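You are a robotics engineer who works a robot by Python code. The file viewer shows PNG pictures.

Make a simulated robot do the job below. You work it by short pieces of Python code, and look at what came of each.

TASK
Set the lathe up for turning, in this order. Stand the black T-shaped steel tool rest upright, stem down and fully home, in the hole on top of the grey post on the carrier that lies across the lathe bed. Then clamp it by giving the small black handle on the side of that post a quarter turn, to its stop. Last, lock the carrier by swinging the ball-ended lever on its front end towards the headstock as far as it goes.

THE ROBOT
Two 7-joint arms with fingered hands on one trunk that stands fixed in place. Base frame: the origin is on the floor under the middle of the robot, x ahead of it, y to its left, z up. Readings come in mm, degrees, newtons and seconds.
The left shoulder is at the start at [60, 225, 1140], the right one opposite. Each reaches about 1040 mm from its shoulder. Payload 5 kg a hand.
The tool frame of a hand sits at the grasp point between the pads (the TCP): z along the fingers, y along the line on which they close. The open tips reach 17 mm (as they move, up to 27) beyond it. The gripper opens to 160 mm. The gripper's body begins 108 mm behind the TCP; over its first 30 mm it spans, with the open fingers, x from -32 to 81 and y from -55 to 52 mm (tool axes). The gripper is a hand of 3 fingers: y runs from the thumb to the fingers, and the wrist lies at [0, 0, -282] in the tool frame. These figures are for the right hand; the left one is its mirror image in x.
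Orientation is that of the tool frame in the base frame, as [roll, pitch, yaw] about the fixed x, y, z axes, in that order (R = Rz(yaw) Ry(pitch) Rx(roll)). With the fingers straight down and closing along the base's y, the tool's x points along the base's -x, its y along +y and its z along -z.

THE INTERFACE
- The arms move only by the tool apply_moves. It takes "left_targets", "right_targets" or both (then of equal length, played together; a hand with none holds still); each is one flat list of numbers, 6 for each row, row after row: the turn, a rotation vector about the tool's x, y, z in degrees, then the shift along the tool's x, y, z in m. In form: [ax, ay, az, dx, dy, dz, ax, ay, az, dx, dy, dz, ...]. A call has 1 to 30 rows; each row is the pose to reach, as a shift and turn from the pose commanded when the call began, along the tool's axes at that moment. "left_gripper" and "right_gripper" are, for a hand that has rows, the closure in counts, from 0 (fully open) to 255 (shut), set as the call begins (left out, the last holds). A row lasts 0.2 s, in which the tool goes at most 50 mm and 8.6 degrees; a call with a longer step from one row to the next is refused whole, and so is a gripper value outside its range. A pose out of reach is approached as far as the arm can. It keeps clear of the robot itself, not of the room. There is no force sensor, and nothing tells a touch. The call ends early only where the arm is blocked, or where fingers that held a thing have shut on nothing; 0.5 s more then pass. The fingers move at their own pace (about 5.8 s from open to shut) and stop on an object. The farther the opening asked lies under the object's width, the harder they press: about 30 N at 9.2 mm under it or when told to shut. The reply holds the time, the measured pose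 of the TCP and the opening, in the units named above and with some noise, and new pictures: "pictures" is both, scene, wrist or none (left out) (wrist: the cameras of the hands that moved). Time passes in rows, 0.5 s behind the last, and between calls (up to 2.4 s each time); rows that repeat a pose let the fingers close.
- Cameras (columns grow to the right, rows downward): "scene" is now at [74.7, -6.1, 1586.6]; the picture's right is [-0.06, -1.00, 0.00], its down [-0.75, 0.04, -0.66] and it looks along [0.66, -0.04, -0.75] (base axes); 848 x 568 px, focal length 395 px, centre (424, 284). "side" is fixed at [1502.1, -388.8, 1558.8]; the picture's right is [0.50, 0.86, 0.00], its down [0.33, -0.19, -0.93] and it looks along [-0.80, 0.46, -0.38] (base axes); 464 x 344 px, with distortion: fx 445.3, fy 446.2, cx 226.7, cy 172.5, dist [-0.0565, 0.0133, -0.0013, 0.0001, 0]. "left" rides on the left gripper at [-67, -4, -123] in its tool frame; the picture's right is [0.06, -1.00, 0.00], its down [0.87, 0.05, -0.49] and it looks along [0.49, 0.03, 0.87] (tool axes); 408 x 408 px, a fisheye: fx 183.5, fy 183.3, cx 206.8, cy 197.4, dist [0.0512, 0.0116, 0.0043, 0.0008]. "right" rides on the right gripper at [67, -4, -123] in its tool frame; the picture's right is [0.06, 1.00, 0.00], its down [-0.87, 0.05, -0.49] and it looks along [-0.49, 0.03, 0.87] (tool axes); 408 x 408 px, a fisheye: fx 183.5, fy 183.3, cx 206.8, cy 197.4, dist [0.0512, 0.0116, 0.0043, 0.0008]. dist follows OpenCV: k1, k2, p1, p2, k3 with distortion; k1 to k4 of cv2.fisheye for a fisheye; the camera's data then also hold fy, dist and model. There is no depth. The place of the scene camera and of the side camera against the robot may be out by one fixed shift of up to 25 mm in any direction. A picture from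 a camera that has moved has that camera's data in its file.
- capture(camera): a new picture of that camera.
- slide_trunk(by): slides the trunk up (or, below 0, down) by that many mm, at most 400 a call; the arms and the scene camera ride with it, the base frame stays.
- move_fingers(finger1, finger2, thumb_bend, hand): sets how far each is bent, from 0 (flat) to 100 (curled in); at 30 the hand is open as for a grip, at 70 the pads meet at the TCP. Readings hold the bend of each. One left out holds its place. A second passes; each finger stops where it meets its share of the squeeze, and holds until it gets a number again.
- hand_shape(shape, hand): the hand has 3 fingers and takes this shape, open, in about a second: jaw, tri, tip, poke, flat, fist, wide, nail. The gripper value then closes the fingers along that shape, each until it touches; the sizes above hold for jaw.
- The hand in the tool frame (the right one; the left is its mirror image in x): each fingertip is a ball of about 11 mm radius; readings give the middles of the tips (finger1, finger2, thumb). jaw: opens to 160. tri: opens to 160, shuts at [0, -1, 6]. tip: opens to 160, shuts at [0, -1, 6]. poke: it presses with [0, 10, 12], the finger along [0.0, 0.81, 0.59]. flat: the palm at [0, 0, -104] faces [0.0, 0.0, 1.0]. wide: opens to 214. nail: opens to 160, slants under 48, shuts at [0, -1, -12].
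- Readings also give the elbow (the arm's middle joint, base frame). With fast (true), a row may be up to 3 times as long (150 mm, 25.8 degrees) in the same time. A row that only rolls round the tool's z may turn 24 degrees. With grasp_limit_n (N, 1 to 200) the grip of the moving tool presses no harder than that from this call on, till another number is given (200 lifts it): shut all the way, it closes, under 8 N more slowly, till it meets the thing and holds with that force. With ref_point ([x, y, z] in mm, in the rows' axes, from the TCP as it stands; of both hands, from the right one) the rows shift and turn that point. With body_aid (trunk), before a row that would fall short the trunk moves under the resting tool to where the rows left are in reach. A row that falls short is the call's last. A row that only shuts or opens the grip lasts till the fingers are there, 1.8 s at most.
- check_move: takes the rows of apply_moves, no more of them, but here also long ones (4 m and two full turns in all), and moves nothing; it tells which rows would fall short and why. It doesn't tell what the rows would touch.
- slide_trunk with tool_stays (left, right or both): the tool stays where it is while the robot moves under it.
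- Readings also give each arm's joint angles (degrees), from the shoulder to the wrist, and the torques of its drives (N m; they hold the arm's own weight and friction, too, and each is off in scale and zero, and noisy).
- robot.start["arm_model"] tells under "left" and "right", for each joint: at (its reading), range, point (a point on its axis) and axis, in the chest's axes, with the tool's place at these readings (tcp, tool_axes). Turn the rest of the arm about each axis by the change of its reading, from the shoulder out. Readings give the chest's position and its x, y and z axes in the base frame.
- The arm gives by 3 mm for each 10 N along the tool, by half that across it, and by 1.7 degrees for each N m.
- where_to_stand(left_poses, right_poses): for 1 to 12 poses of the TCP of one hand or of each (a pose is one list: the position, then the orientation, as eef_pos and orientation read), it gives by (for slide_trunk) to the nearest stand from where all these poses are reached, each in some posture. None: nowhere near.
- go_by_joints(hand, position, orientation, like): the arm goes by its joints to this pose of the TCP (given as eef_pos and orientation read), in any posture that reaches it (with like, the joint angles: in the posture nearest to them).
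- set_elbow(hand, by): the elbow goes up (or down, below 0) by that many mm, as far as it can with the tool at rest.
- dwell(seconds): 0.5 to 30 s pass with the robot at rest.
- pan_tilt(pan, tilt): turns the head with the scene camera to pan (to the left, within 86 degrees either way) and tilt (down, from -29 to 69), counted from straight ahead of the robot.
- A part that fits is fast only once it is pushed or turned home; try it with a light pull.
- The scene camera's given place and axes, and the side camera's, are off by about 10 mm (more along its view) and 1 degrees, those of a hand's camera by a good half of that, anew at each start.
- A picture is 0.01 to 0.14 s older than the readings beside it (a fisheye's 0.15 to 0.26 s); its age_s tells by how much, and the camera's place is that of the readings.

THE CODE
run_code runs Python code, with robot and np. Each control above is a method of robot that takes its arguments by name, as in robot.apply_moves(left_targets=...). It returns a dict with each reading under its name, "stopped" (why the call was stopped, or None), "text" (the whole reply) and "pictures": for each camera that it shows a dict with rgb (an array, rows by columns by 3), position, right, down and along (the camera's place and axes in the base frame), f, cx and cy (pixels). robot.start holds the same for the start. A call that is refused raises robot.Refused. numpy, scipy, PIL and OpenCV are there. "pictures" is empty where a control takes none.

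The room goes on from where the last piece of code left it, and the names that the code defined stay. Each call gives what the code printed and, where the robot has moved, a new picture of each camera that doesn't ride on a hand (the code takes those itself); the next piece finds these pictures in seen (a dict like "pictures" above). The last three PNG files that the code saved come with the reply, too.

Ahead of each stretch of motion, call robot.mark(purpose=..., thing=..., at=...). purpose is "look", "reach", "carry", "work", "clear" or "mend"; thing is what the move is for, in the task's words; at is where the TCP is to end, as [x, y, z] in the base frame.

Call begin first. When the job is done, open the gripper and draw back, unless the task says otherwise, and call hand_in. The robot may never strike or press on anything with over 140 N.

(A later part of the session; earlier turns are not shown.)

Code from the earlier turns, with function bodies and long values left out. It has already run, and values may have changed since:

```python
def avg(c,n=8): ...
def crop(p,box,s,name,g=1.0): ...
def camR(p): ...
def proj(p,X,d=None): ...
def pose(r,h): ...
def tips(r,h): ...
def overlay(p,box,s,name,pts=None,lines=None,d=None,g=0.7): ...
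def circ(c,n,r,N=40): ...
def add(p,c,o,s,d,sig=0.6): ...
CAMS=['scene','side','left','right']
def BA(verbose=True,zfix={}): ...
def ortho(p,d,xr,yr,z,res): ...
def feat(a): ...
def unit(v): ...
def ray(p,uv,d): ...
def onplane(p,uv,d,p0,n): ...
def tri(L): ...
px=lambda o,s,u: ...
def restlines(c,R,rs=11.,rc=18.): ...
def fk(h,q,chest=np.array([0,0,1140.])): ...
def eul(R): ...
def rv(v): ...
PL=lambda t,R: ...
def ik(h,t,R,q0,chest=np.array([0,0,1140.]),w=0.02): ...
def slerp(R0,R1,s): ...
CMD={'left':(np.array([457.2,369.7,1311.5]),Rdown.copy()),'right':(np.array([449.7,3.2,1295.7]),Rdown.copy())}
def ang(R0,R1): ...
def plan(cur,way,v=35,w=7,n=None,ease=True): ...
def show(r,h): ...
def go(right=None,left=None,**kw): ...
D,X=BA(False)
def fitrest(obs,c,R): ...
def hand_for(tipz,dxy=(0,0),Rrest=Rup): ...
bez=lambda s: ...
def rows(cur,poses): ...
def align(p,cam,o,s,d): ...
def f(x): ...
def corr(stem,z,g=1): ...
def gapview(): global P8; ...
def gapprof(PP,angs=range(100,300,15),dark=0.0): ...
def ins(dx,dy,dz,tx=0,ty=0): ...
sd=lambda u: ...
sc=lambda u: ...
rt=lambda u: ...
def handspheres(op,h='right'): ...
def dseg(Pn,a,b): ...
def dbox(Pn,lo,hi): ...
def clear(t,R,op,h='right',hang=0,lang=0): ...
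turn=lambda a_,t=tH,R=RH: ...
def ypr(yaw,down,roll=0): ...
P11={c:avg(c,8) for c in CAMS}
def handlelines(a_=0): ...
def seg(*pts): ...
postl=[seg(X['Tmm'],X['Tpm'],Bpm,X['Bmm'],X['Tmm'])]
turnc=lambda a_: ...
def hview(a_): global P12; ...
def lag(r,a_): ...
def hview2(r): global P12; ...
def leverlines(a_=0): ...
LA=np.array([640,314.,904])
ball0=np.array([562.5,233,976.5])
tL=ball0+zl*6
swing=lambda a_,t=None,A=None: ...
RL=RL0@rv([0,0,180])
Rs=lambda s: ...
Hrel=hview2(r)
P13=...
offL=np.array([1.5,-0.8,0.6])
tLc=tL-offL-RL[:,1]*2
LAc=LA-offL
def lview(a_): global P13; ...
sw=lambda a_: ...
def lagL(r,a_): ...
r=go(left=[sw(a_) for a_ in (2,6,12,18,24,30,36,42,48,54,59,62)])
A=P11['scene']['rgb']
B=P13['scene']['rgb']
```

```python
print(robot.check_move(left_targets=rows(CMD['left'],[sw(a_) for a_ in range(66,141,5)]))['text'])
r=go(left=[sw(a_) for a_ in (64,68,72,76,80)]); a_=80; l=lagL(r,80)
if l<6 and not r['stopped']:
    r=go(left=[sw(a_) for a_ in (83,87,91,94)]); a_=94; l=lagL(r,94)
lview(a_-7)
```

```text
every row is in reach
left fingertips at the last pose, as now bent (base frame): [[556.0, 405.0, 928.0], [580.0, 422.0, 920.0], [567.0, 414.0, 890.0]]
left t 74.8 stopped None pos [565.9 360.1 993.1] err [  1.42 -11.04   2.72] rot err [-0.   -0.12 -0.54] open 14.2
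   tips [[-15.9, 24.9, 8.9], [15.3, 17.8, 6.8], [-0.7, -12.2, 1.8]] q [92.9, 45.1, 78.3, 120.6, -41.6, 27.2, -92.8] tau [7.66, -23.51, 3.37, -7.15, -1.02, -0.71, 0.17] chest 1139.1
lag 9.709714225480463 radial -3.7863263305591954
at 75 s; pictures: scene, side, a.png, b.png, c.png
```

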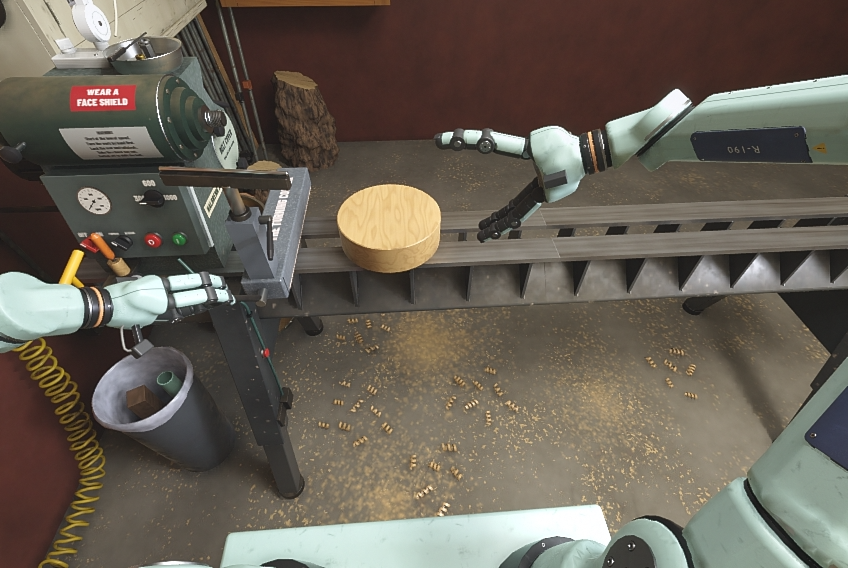

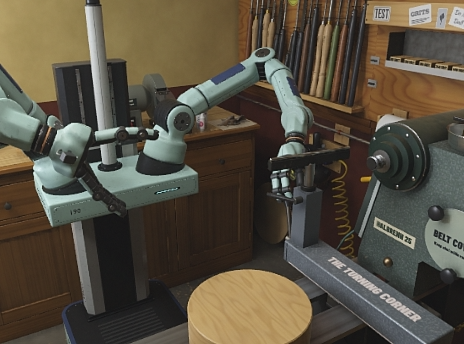

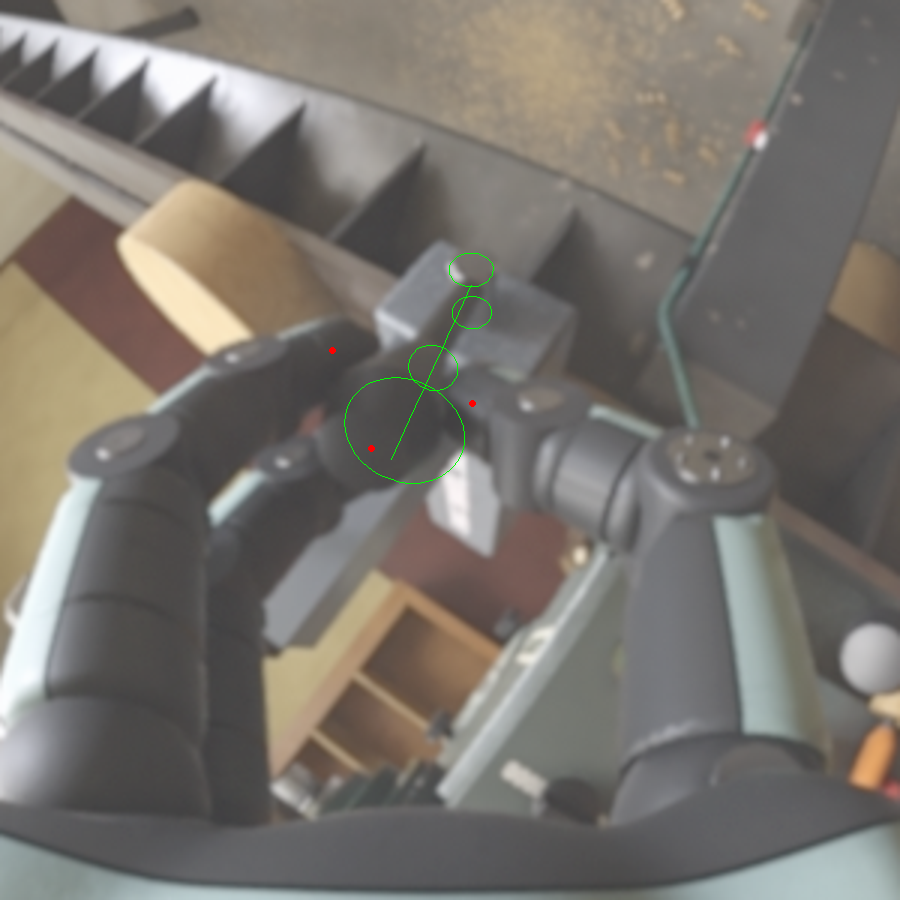

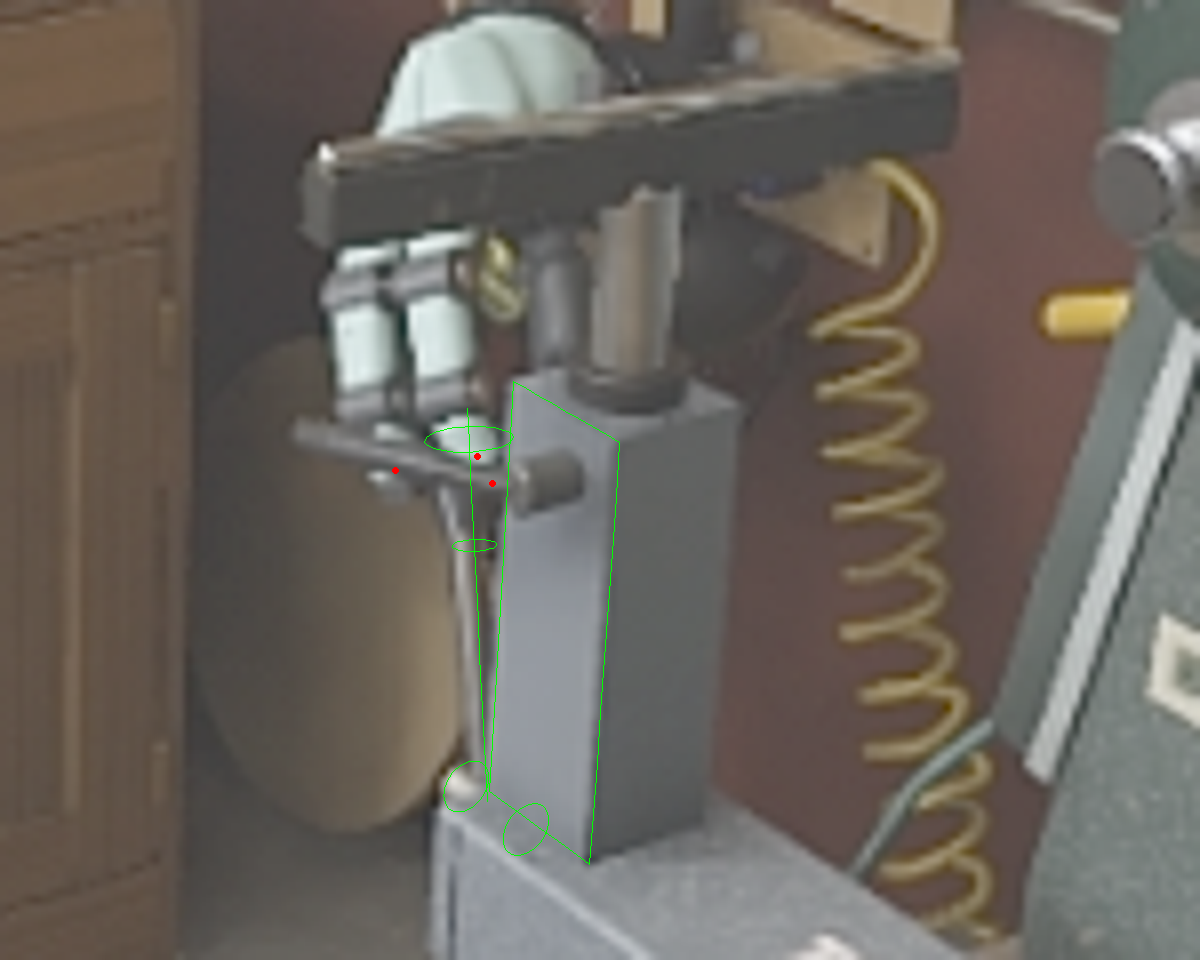

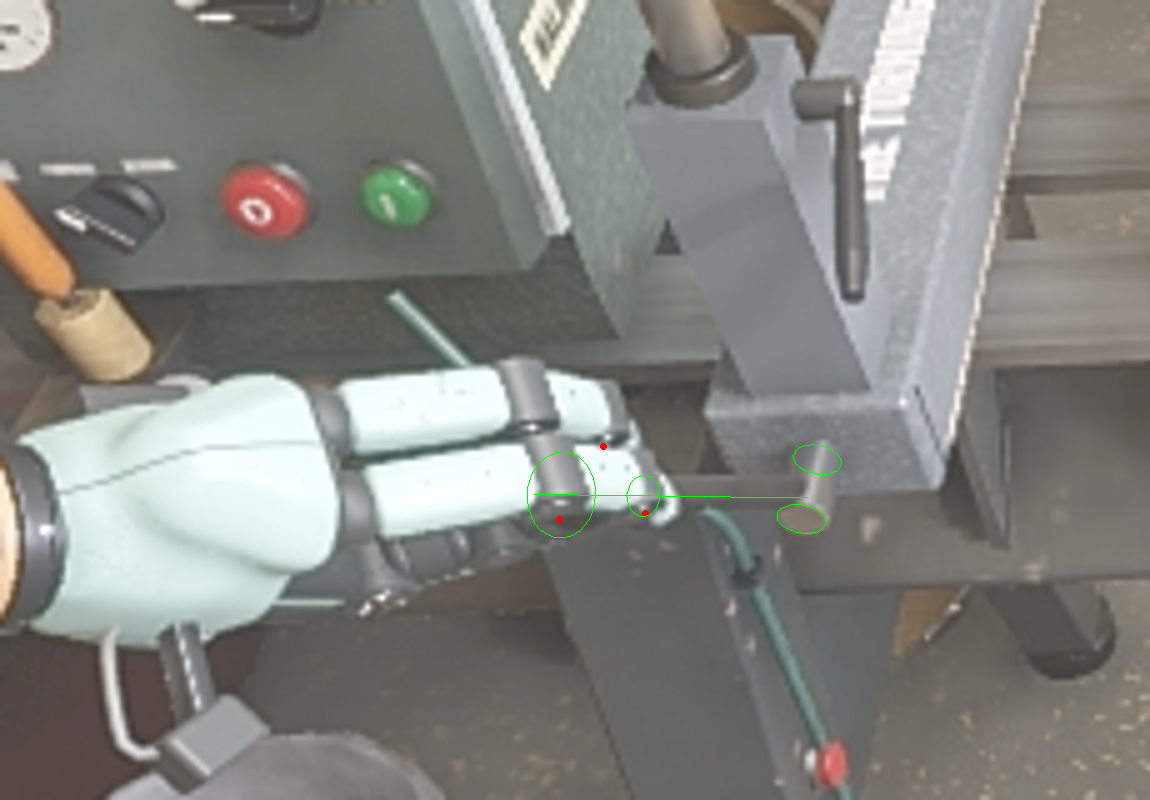

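```python
S80=P13['side']; C80=P13['scene']
r=go(left=[sw(a_) for a_ in (83,86)]); l=lagL(r,86)
lview(70); S86=P13['side']
crop(np.hstack([S80['rgb'][185:245,272:302],S86['rgb'][185:245,272:302]]),(0,0,60,60),18,'b.png',.5)
for S in (S80,S86): print(S['rgb'][208:216,283:295].mean((0,2)).round(0))
```

```text
left t 75.7 stopped None pos [566.5 363.2 989.3] err [  2.02 -16.72   5.28] rot err [ 0.03 -0.48 -0.76] open 14.8
   tips [[-15.8, 28.5, 8.1], [15.0, 22.7, 8.6], [-0.5, -6.7, -0.2]] q [94.2, 51.7, 79.7, 118.0, -40.3, 31.5, -97.0] tau [11.32, -24.28, 1.11, -9.28, -1.9, -1.89, 0.24] chest 1139.2
lag 15.271002999986154 radial -6.359826284756416
[ 55.  58.  60.  48. 116.  84.  40.  33.  44.  82.  95.  93.]
[ 55.  58.  60.  48. 116.  84.  40.  34.  45.  82.  95.  93.]
at 76 s; pictures: scene, side, a.png, c.png, b.png
```

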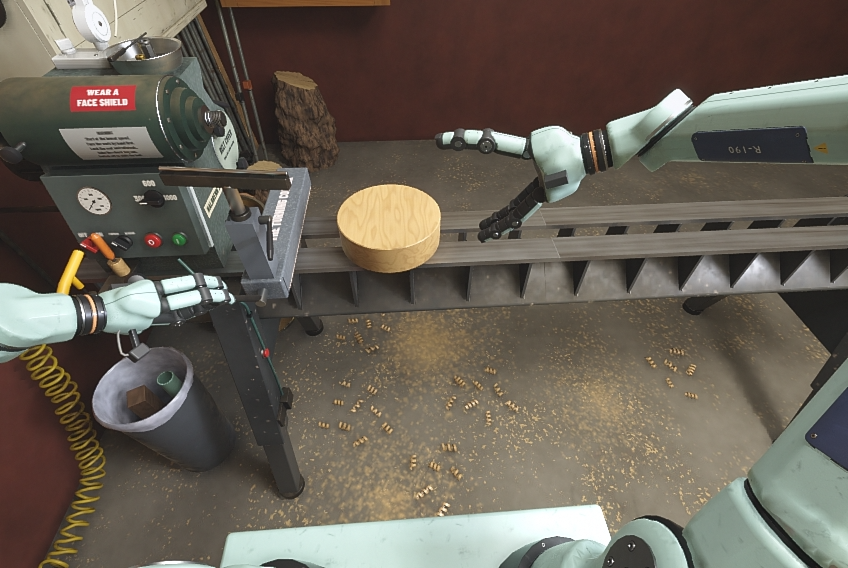

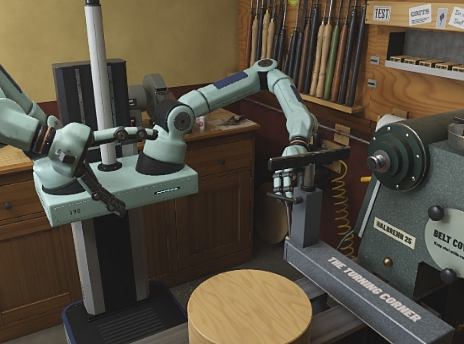

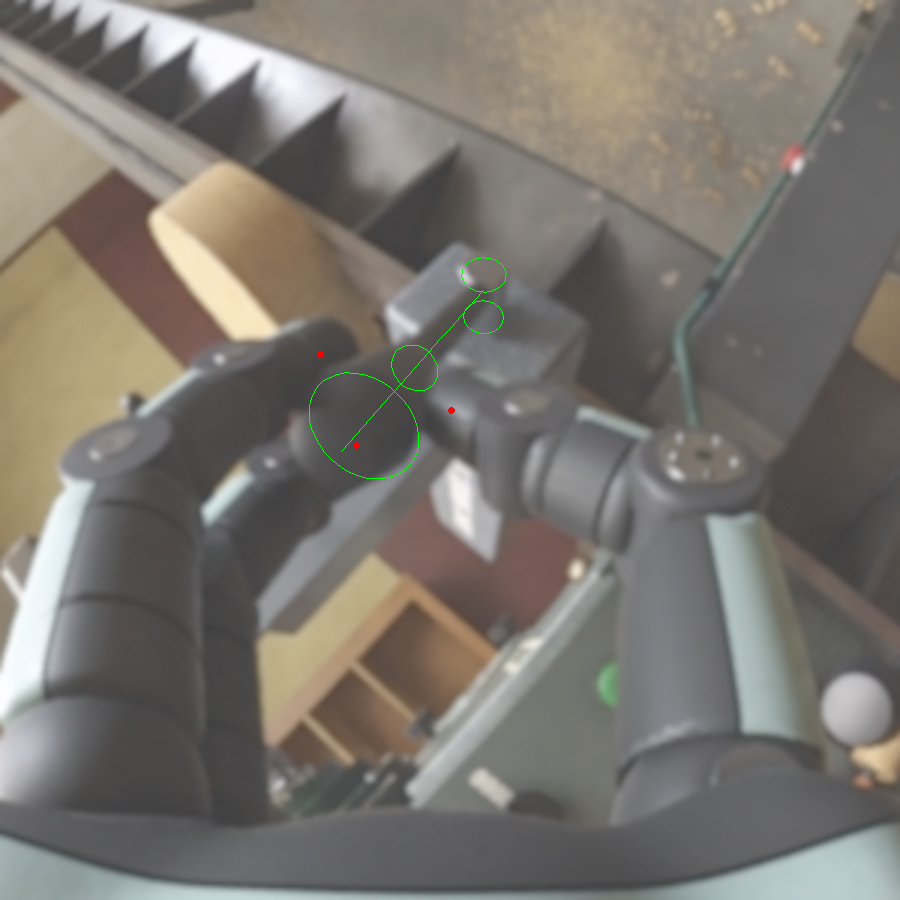

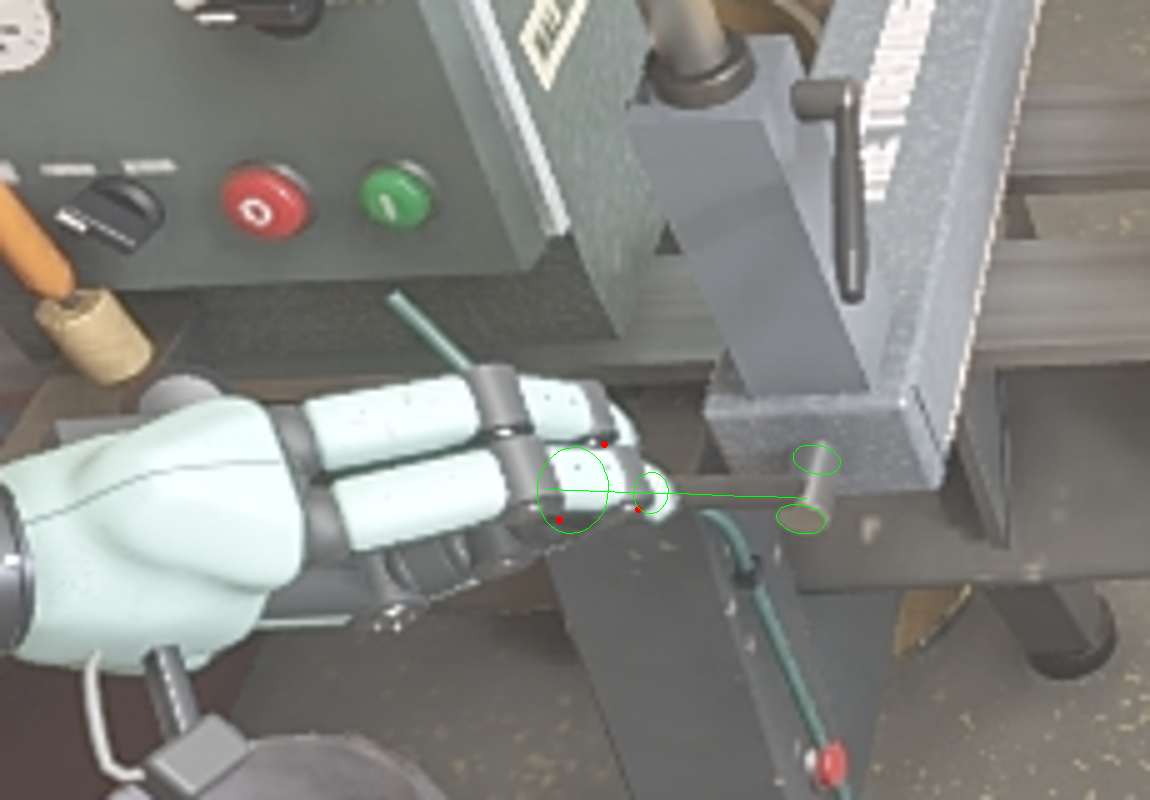

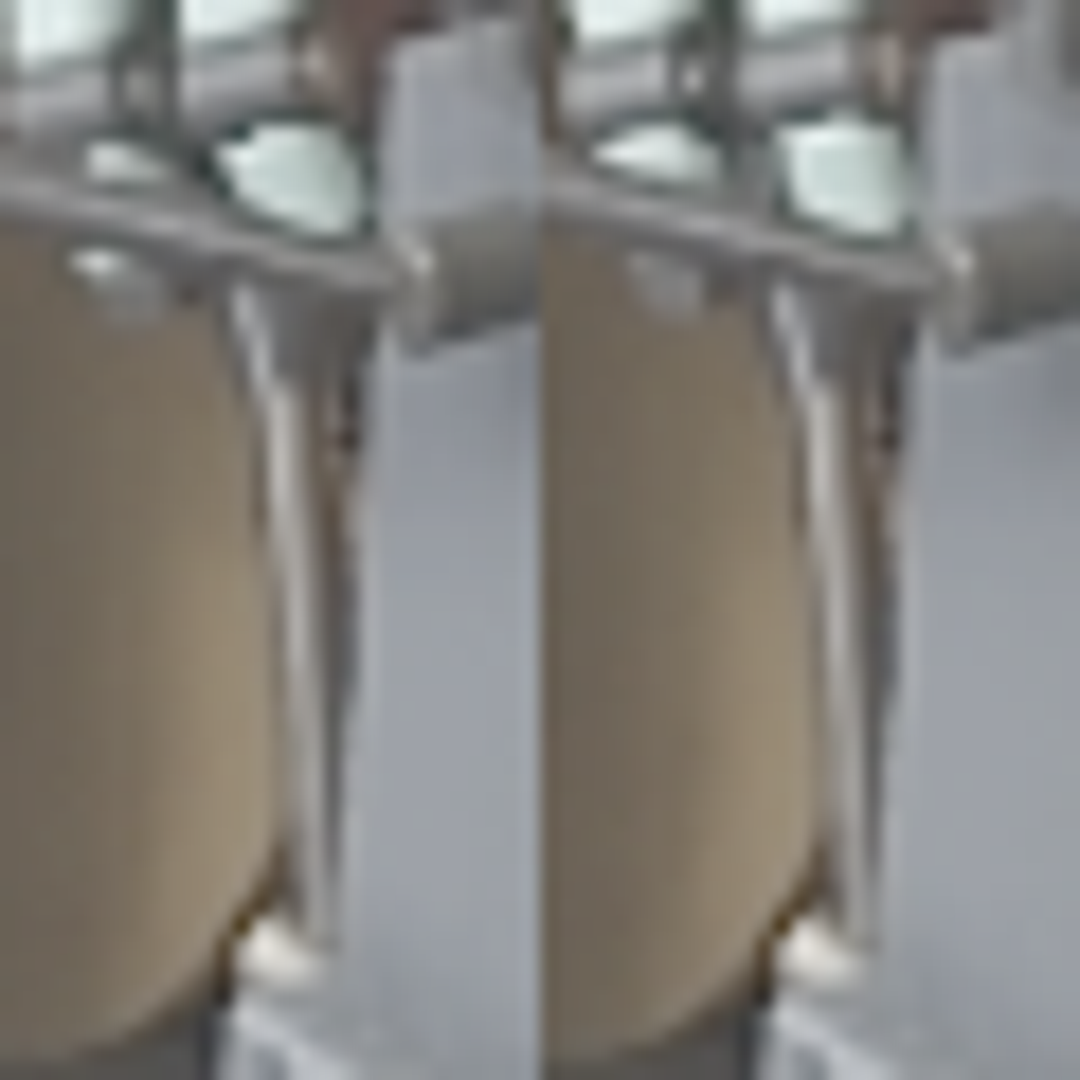

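```python
u70=unit(rv([-70,0,0])@(ball0-LA))
pth=[sw(a_) for a_ in (85,83,81,79,77,75)]+[(sw(a_)[0]+u70*d,sw(74)[1]) for a_,d in ((73.5,1),(72.5,3),(71.5,6),(71,11),(71,19),(71,31),(71,48))]
endL=(np.array([440,460,1180.]),sw(60)[1])
pth+=plan(pth[-1],[(pth[-1][0]+u70*60,sw(70)[1]),endL],v=28,ease=False)
pth=pth[:-1]+[(pth[-2][0]*.3+endL[0]*.7,slerp(pth[-2][1],endL[1],.7)),endL]
for i,(t,R) in enumerate(pth):
    c_=clear(t,R,min(160,8+5.5*(i+2)),'left',hang=90,lang=70); print(i,t.round(0),c_.pop('lever'),min(c_.items(),key=lambda k:k[1]))
ck=robot.check_move(left_targets=rows(CMD['left'],pth))['text']; print(ck)
if ck.startswith('every'):
    robot.mark(purpose='clear',thing='ball-ended lever on the front end of the carrier',at=[float(x) for x in endL[0]])
    r=go(left=pth,left_gripper=0)
    PF={c:avg(c,8) for c in CAMS}
    print(PF['side']['rgb'][208:216,283:295].mean((0,2)).round(0))
    overlay(PF['side'],(230,140,380,260),8,'a.png',None,leverlines(70)+handlelines(90)[2:3],D['side'],g=.55)
    crop(PF['scene'],(140,150,330,330),6,'b.png',.65)
    crop(PF['left'],(60,60,360,360),3,'c.png',.65)
```

```text
0 [564. 379. 985.] -14 ('post', 87)
1 [564. 376. 987.] -15 ('post', 86)
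2 [564. 373. 989.] -13 ('post', 84)
3 [564. 370. 991.] -10 ('post', 84)
4 [564. 367. 993.] -6 ('post', 83)
5 [564. 363. 995.] -1 ('handle', 77)
6 [564. 361. 997.] 4 ('handle', 73)
7 [563. 360. 999.] 8 ('handle', 70)
8 [ 561.  359. 1002.] 12 ('handle', 68)
9 [ 558.  360. 1006.] 16 ('handle', 68)
10 [ 553.  363. 1012.] 20 ('handle', 69)
11 [ 546.  366. 1022.] 27 ('handle', 73)
12 [ 537.  371. 1034.] 37 ('handle', 82)
13 [ 522.  378. 1053.] 53 ('handle', 98)
14 [ 508.  386. 1072.] 75 ('handle', 116)
15 [ 494.  395. 1090.] 98 ('handle', 136)
16 [ 482.  406. 1109.] 122 ('handle', 157)
17 [ 470.  418. 1127.] 142 ('handle', 179)
18 [ 459.  431. 1145.] 163 ('handle', 200)
19 [ 449.  445. 1163.] 182 ('bar', 214)
20 [ 443.  455. 1175.] 196 ('bar', 221)
21 [ 440.  460. 1180.] 202 ('bar', 224)
every row is in reach
left fingertips at the last pose, as now bent (base frame): [[433.0, 427.0, 1174.0], [457.0, 439.0, 1189.0], [440.0, 466.0, 1178.0]]
left t 80.6 stopped None pos [ 438.4  460.3 1180.6] err [-1.6  0.3  0.6] rot err [-0.31  0.08  0.4 ] open 160.2
   tips [[-14.7, 91.1, 5.2], [15.2, 91.4, 5.9], [1.2, -91.8, 5.0]] q [129.5, 42.7, 127.3, 118.5, -56.8, 65.1, -99.9] tau [-1.2, -15.12, 7.8, -4.17, 0.24, -1.06, 0.06] chest 1138.1
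[ 55.  57.  58.  48. 116.  84.  40.  32.  45.  81.  95.  93.]
at 81 s; pictures: scene, side, a.png, b.png, c.png
```

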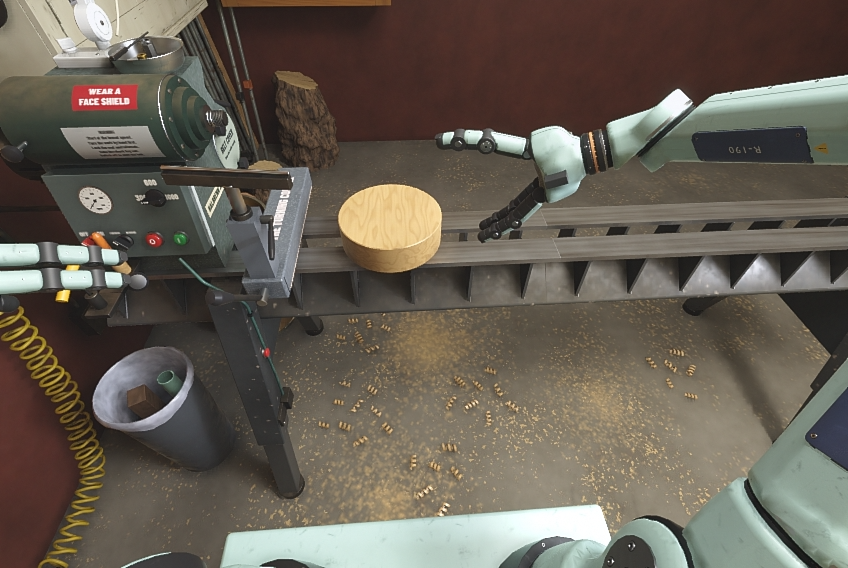

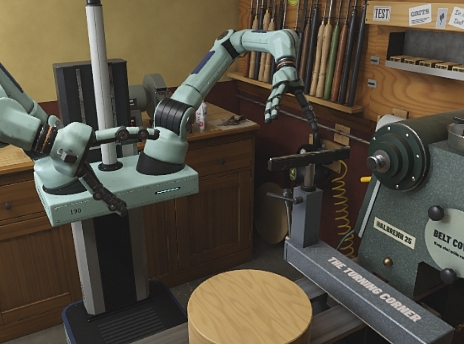

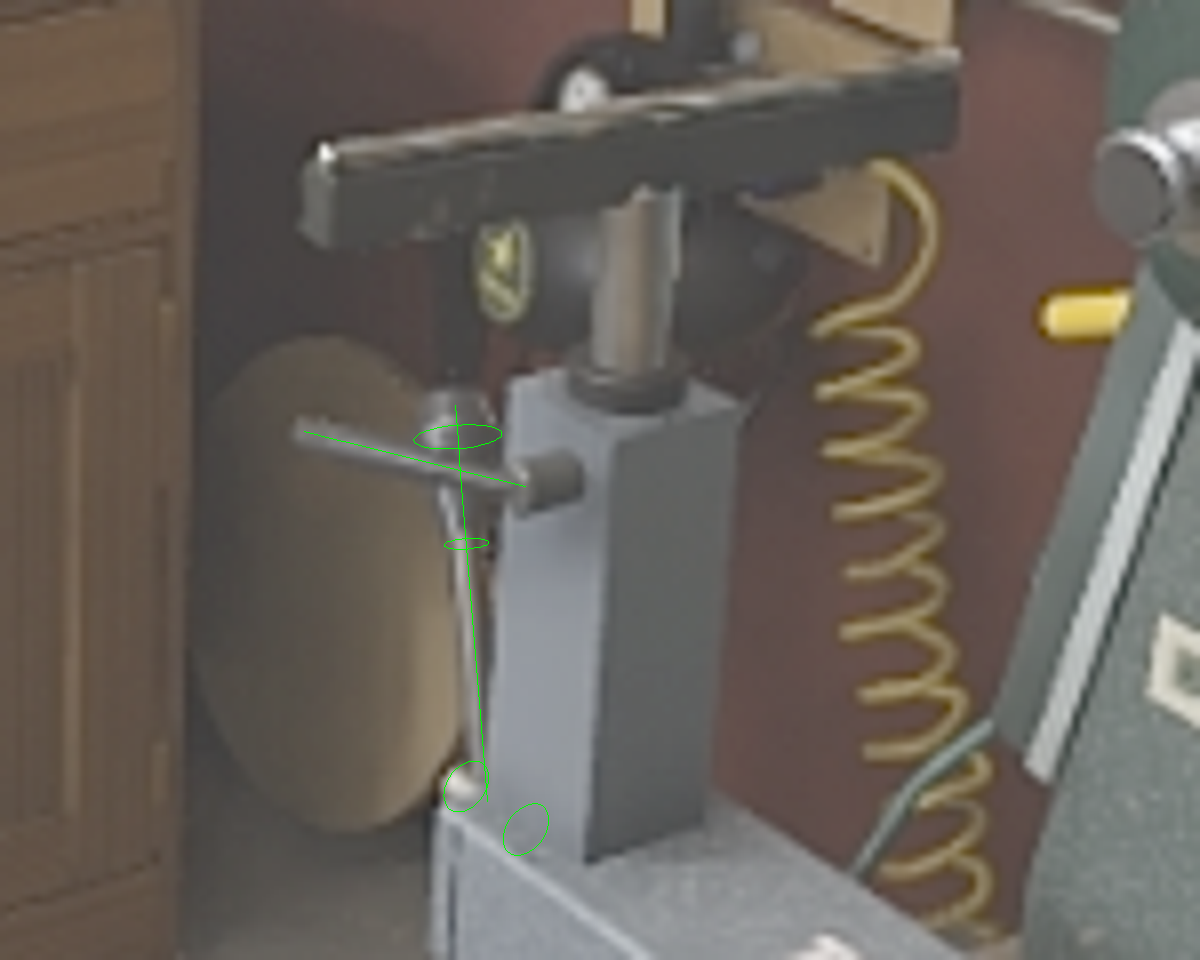

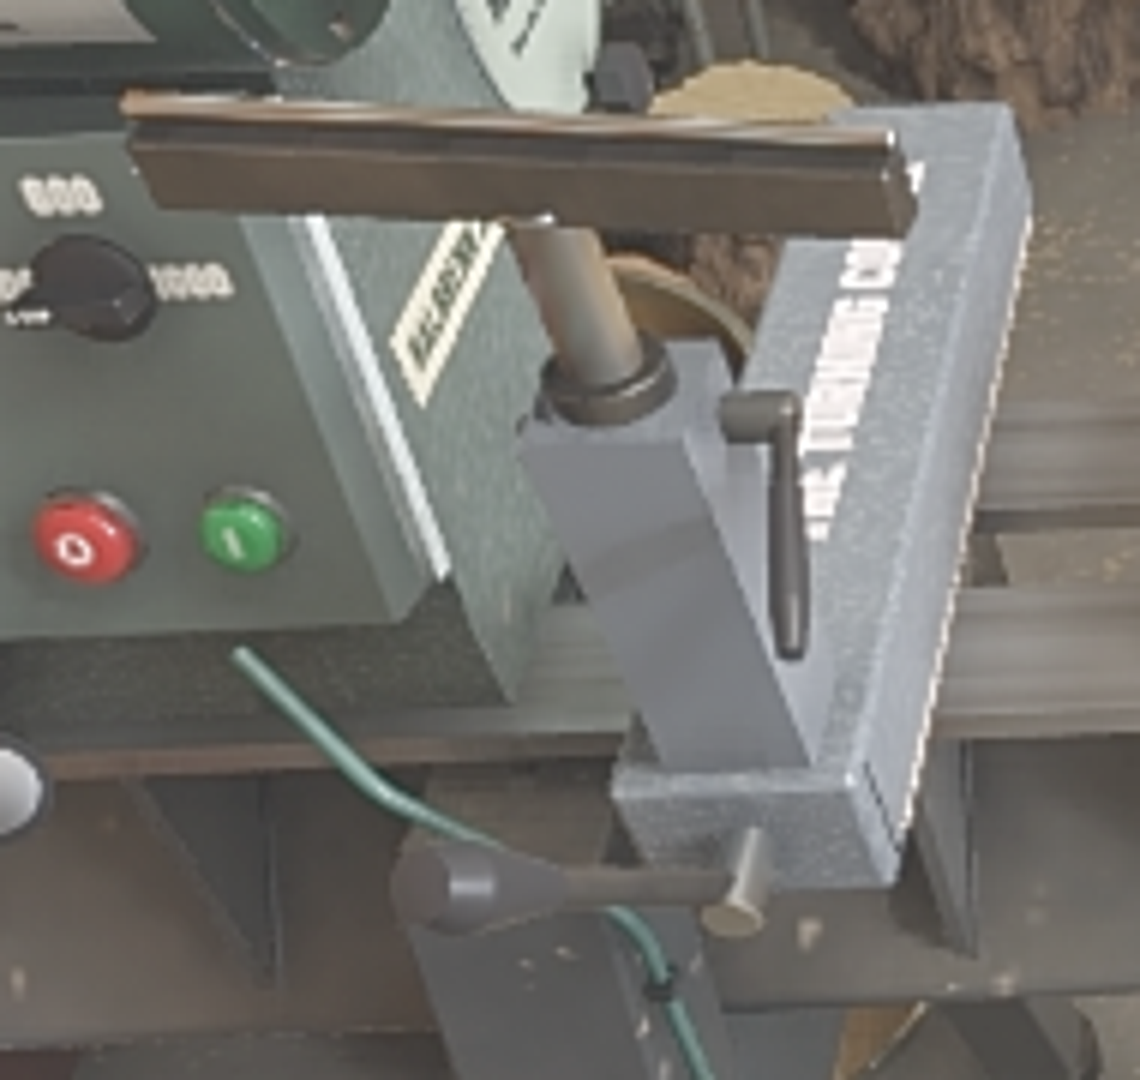

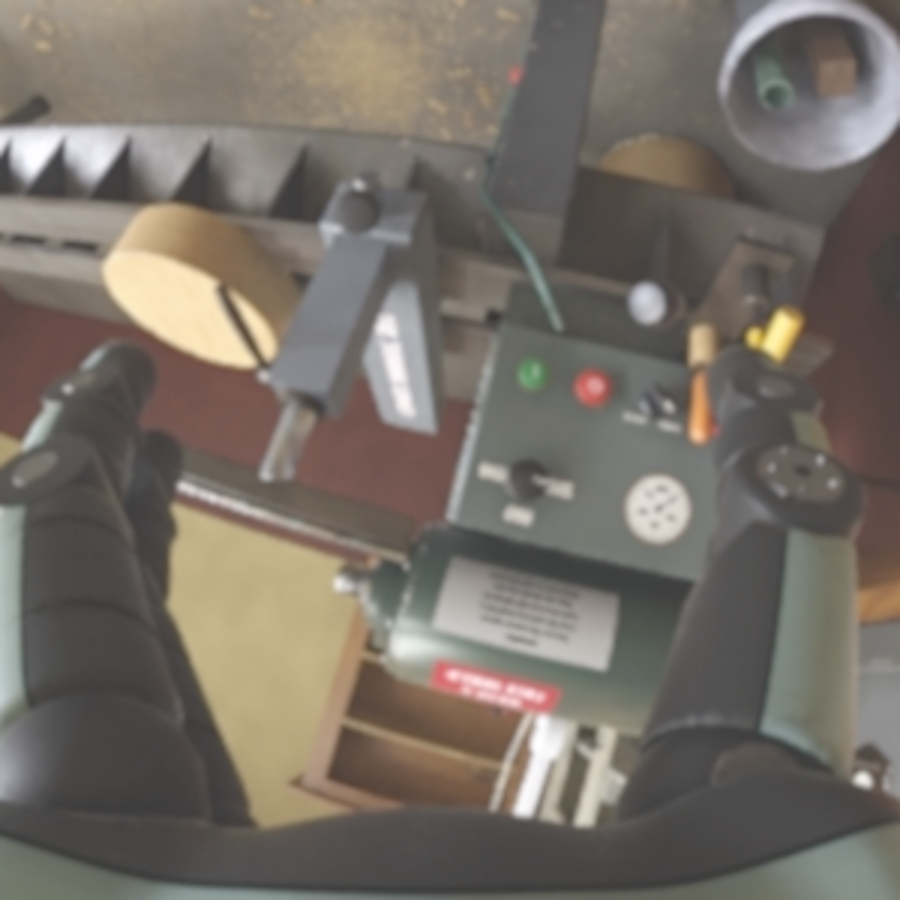

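Request:
hand_in()

```text
Handed in.
```

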